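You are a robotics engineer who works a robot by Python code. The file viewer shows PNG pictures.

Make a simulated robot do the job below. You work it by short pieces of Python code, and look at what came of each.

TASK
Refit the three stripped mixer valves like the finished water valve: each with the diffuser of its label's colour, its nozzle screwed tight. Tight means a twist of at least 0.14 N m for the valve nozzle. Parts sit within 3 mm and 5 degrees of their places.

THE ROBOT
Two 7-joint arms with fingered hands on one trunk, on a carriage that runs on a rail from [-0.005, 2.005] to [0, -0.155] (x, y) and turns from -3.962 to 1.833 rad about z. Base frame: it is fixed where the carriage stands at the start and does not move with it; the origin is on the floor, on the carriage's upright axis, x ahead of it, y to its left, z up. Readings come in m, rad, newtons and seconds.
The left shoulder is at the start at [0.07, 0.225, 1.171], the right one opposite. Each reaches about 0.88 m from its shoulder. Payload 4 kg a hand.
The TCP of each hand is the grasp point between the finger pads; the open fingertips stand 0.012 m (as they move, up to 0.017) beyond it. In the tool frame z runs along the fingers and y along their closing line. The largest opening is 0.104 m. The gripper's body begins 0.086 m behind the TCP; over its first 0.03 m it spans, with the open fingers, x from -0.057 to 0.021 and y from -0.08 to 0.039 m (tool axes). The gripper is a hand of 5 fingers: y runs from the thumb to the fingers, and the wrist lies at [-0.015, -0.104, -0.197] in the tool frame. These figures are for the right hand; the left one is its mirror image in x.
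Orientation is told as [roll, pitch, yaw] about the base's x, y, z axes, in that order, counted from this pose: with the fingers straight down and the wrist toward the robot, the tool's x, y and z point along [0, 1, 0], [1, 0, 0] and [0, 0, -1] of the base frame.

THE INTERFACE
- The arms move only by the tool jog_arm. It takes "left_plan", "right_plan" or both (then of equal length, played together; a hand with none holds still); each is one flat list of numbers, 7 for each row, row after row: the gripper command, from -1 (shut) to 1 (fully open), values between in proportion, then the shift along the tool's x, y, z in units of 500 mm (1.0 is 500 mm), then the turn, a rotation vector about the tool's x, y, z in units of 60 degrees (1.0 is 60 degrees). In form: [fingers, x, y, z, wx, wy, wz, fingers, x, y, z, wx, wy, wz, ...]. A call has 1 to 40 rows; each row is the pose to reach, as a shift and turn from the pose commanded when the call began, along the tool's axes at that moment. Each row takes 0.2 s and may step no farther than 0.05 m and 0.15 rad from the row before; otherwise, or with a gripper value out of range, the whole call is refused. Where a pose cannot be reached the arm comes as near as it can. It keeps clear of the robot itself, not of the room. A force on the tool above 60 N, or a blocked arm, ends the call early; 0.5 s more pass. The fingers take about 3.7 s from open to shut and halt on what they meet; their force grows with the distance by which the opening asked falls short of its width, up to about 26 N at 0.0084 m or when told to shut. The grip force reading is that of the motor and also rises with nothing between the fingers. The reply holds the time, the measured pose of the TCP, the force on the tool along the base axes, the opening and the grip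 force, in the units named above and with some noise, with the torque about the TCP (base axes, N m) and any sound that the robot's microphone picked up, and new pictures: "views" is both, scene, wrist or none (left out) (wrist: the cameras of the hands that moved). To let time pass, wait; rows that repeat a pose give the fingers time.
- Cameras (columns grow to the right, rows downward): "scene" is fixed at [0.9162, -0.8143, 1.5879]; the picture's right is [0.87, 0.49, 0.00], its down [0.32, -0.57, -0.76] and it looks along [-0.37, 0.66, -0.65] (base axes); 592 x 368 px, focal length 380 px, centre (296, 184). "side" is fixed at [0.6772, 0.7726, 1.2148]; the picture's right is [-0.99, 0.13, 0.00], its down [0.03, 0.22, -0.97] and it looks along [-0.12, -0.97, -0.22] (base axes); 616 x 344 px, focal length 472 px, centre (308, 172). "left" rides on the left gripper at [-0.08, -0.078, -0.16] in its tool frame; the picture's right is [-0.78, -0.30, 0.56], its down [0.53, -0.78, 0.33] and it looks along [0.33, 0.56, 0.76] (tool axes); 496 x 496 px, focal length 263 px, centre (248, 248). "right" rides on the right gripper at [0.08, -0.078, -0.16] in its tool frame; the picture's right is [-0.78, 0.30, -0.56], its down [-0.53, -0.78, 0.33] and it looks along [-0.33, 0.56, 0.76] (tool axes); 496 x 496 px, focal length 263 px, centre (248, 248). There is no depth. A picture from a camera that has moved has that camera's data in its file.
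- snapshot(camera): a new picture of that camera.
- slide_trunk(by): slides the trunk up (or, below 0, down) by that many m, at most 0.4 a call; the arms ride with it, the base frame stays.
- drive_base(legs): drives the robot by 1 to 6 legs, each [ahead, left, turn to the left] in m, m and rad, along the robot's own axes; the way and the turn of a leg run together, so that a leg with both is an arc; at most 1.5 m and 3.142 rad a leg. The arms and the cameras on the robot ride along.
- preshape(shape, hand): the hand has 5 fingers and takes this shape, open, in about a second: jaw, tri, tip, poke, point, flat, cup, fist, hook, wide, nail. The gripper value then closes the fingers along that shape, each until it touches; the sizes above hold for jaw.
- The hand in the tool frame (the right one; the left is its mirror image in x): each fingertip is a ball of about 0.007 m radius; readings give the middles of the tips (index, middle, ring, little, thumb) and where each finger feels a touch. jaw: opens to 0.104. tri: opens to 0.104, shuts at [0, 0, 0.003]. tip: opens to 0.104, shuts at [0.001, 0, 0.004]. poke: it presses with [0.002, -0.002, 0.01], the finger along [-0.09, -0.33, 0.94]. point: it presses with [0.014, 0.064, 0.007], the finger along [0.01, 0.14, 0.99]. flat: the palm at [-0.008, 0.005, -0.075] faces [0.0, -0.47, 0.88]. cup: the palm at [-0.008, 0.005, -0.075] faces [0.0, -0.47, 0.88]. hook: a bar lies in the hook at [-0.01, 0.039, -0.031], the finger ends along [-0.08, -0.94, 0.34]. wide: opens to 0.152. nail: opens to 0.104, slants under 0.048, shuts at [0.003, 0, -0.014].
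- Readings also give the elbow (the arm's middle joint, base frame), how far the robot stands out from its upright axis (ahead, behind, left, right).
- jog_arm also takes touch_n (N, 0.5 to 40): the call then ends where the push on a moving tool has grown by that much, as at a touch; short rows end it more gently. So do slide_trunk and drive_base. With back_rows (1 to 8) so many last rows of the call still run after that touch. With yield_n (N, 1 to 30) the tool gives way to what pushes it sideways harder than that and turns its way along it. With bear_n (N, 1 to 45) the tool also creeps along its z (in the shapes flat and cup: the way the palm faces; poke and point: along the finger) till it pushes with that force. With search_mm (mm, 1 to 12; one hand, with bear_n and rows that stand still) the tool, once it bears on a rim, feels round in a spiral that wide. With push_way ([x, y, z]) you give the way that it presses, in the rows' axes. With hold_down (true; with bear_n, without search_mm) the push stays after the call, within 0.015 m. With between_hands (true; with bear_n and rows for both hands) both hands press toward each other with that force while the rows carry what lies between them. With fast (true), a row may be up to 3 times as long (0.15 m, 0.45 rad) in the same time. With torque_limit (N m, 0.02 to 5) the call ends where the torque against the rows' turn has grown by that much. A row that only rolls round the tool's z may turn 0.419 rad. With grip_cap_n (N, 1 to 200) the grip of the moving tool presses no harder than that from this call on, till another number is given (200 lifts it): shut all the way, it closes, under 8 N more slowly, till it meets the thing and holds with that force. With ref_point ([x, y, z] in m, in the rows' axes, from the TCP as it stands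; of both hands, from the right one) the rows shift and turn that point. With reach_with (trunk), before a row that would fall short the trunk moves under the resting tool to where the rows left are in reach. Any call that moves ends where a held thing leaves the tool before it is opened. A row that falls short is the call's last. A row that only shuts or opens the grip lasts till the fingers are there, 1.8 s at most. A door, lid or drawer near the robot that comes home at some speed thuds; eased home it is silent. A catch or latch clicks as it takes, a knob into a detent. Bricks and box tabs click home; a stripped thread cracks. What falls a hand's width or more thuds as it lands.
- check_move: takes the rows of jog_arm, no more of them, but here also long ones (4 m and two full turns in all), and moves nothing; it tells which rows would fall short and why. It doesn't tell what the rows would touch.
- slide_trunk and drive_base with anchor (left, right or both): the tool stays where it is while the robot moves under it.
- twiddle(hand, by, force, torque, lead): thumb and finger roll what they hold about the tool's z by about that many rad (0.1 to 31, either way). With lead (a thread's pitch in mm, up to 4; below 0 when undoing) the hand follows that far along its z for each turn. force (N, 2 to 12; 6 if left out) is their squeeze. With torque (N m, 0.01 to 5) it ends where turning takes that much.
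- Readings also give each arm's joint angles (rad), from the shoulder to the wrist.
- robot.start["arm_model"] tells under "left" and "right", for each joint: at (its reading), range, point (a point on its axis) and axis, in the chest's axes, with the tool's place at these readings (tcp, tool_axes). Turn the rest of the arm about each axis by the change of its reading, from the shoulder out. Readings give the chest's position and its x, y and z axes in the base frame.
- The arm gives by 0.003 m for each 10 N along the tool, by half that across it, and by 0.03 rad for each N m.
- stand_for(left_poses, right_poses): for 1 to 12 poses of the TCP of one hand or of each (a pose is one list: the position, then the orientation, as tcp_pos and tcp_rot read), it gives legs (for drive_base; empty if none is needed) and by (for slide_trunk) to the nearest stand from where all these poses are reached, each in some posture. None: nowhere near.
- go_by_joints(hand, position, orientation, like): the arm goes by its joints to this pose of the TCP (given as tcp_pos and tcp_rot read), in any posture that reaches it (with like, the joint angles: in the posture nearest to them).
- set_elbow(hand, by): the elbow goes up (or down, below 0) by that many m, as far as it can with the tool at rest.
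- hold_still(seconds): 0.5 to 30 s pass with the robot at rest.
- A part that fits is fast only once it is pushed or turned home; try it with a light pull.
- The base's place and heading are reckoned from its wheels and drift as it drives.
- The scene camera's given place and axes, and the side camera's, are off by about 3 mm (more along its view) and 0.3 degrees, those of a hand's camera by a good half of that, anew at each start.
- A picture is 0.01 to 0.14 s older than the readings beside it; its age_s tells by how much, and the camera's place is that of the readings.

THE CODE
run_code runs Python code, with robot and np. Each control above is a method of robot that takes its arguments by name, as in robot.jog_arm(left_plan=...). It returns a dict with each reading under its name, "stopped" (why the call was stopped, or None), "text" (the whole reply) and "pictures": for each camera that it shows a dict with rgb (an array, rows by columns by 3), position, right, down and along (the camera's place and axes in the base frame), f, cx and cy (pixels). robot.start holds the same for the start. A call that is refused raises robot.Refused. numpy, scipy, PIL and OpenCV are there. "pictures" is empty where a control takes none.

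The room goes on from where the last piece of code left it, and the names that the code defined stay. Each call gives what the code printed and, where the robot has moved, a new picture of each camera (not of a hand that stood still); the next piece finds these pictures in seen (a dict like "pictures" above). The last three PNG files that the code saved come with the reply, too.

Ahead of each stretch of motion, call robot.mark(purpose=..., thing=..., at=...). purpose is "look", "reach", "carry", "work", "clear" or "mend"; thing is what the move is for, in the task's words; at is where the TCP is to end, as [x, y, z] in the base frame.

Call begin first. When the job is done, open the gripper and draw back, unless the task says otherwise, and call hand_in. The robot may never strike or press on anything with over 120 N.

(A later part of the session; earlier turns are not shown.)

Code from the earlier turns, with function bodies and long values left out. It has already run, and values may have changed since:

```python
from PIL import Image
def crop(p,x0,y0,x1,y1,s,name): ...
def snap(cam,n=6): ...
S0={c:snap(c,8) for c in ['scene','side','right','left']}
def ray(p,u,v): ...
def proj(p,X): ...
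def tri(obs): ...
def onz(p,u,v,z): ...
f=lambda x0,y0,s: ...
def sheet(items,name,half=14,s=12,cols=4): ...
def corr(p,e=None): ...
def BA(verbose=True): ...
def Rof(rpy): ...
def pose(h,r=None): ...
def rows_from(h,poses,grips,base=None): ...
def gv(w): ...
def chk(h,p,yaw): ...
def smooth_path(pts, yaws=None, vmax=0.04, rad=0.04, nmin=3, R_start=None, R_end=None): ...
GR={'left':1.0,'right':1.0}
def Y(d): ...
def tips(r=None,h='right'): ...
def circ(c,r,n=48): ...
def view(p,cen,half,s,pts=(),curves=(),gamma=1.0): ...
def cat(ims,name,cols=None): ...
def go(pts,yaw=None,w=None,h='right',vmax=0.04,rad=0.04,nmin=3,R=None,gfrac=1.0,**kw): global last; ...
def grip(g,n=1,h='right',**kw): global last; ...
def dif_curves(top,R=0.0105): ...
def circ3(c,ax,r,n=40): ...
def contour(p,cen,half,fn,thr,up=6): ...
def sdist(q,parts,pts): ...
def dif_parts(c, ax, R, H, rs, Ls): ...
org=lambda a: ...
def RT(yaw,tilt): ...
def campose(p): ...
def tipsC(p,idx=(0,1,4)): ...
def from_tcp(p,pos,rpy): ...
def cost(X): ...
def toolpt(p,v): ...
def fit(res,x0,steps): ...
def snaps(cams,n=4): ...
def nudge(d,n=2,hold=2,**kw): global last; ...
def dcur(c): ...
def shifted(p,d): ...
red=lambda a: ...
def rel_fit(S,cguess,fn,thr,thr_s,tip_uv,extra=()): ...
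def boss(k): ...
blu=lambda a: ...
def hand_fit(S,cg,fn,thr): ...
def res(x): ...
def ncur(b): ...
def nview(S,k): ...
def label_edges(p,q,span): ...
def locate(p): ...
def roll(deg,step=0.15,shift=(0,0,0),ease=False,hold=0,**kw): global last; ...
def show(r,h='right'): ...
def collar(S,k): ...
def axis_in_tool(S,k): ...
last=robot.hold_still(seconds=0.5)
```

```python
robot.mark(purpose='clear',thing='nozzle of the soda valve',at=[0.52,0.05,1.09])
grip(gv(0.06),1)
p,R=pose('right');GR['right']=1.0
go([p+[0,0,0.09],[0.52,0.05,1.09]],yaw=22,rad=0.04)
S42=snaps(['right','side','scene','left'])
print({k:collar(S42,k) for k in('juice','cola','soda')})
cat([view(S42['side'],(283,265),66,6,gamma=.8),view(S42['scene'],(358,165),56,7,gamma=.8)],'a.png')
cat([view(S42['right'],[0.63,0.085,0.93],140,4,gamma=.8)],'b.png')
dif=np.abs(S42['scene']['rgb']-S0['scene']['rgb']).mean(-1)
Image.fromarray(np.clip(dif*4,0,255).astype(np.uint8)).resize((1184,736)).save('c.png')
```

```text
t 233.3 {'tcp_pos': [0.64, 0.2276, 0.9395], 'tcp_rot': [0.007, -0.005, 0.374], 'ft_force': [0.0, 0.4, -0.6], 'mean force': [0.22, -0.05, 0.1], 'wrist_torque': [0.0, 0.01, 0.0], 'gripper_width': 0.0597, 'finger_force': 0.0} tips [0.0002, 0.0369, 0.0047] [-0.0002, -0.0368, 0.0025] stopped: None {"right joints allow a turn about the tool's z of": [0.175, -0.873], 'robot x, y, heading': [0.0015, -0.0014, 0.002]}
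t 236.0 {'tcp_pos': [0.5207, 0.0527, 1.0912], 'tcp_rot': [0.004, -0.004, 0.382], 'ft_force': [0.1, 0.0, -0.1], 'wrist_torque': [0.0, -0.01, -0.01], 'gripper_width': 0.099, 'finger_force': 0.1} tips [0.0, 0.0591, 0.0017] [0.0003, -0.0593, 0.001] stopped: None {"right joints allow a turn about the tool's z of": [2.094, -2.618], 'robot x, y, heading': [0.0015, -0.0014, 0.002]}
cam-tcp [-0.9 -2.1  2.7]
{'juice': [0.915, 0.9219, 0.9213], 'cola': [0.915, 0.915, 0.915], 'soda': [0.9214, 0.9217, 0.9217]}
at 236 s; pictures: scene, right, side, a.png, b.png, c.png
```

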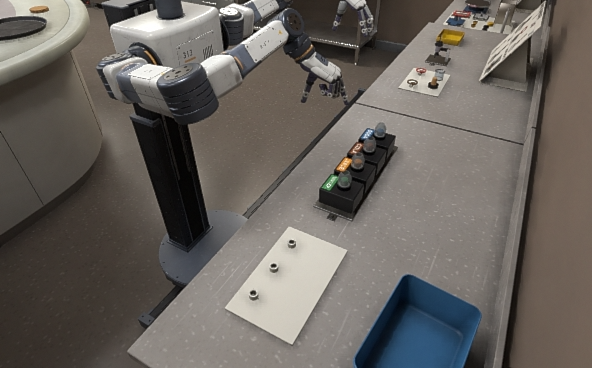

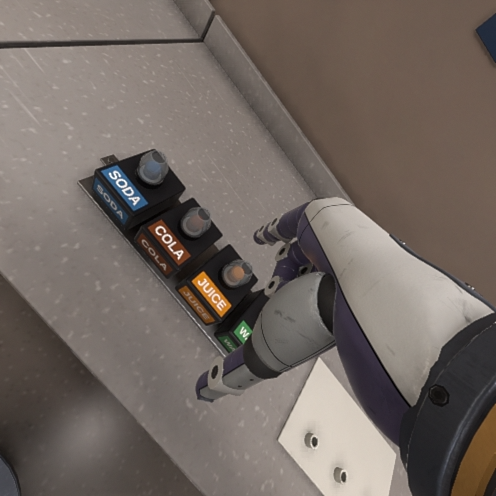

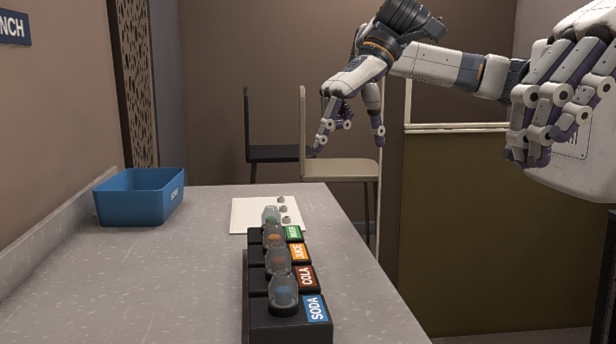

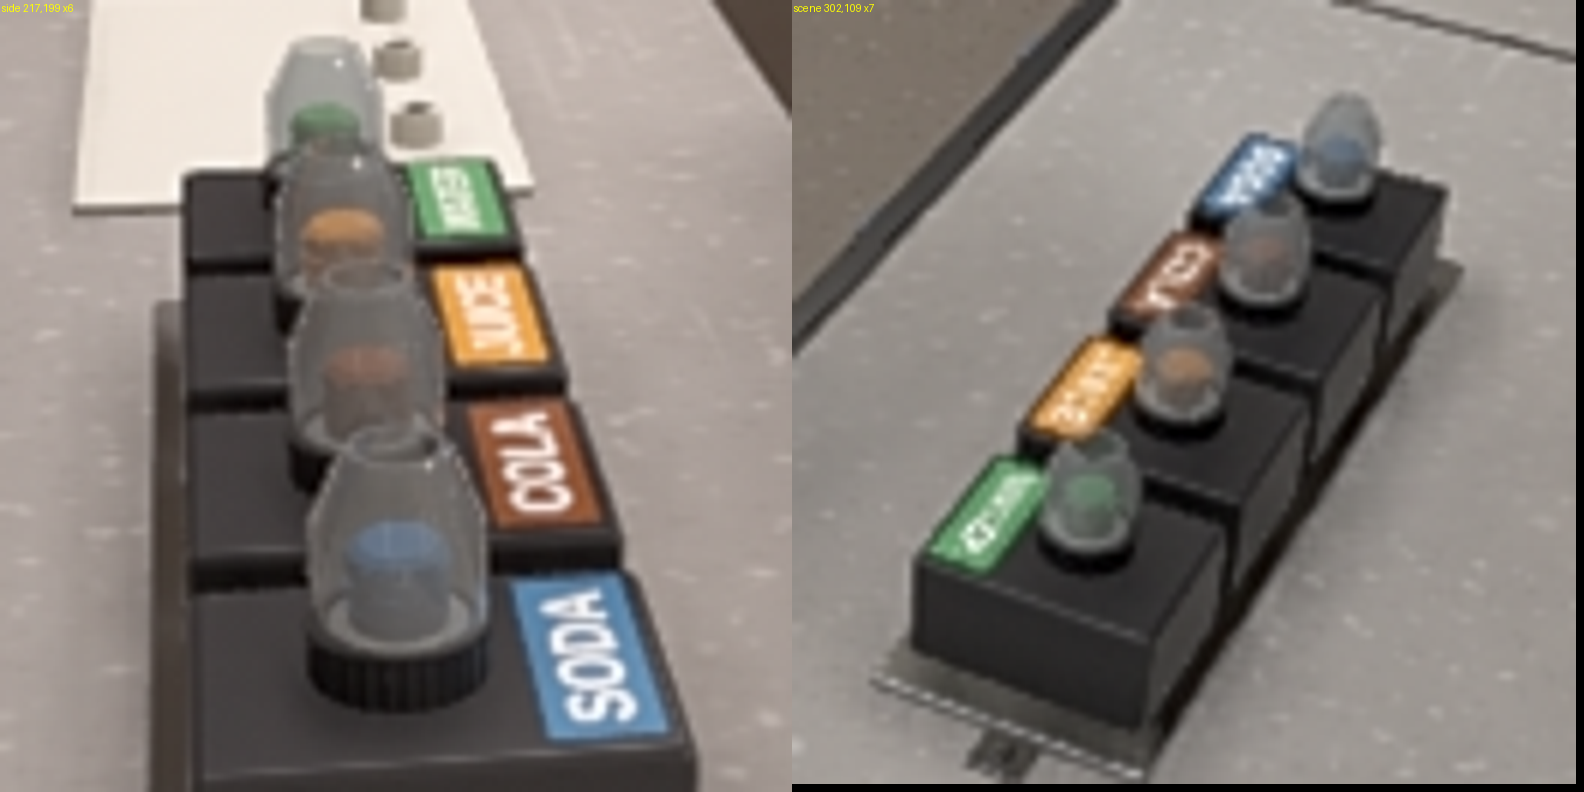

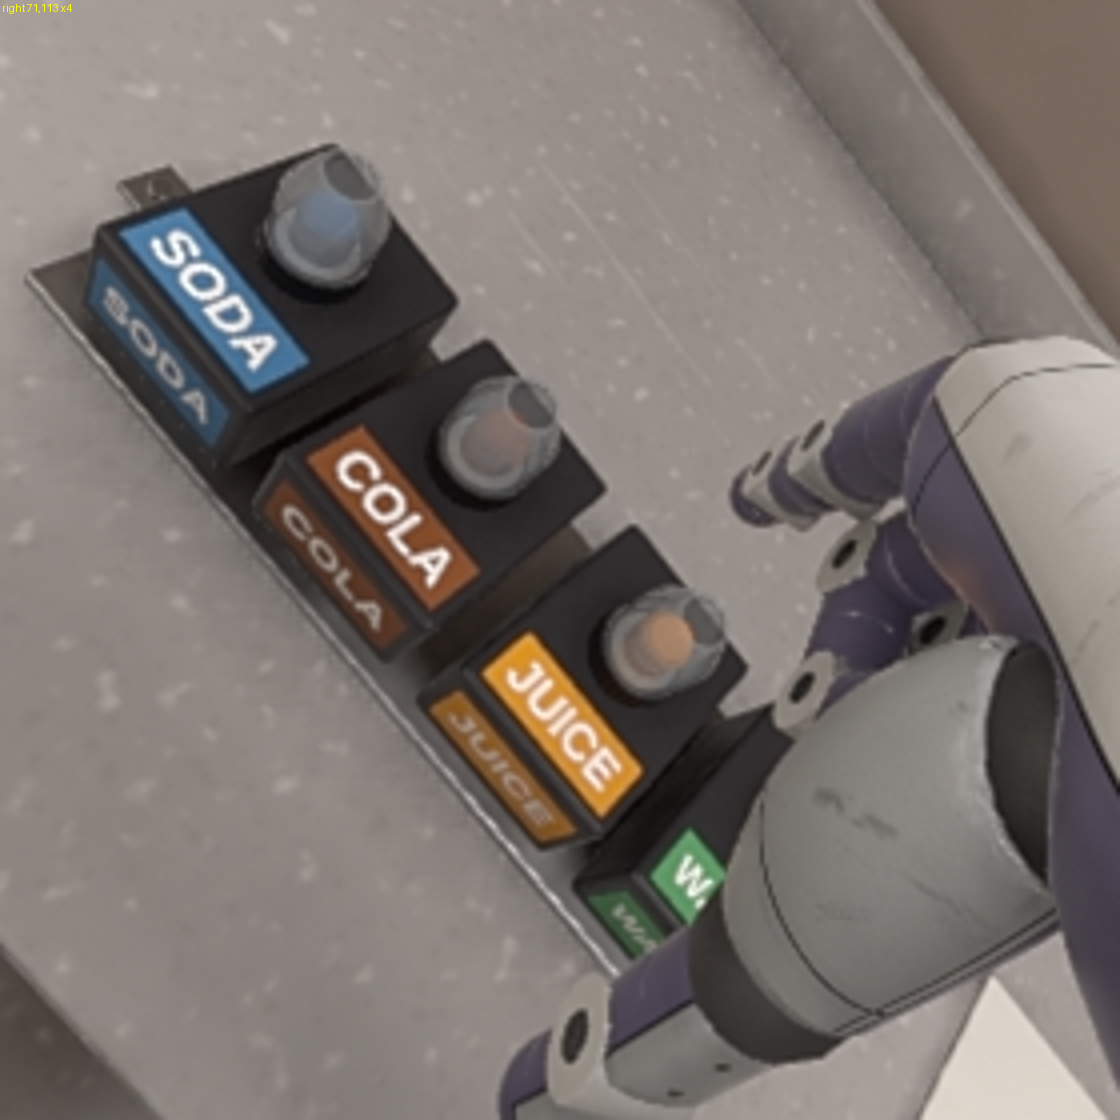

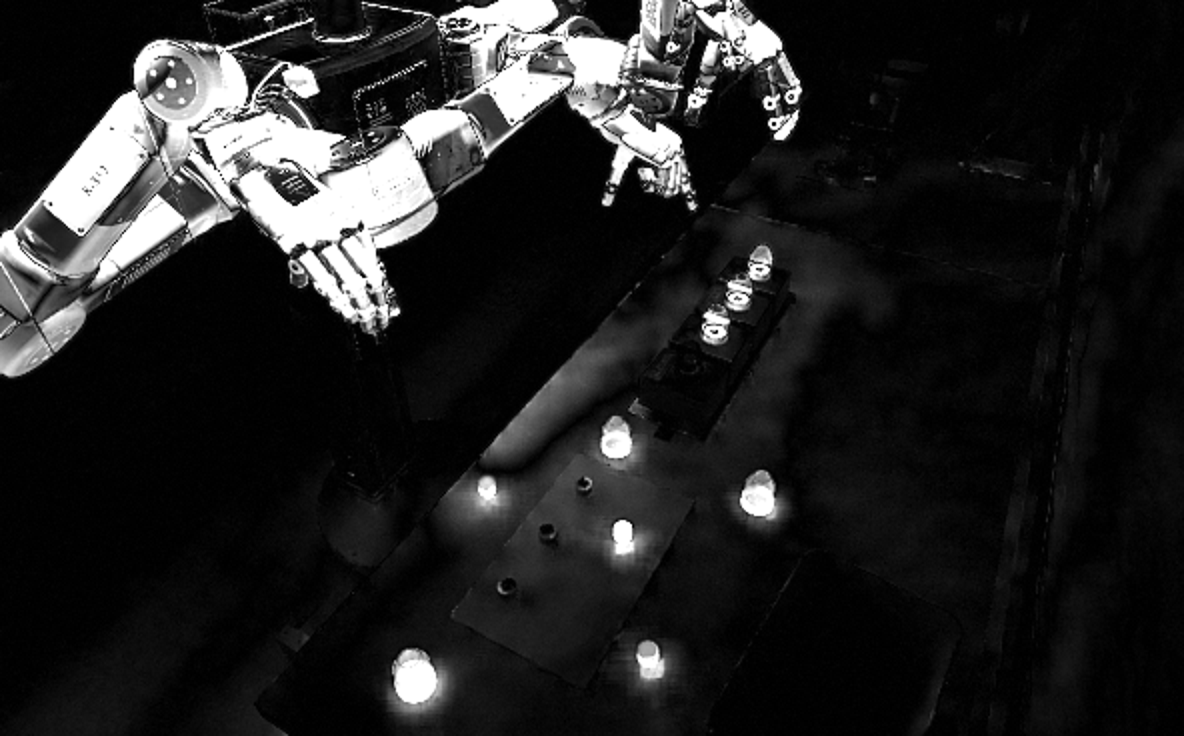

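Request:
hand_in()

```text
Handed in.
```

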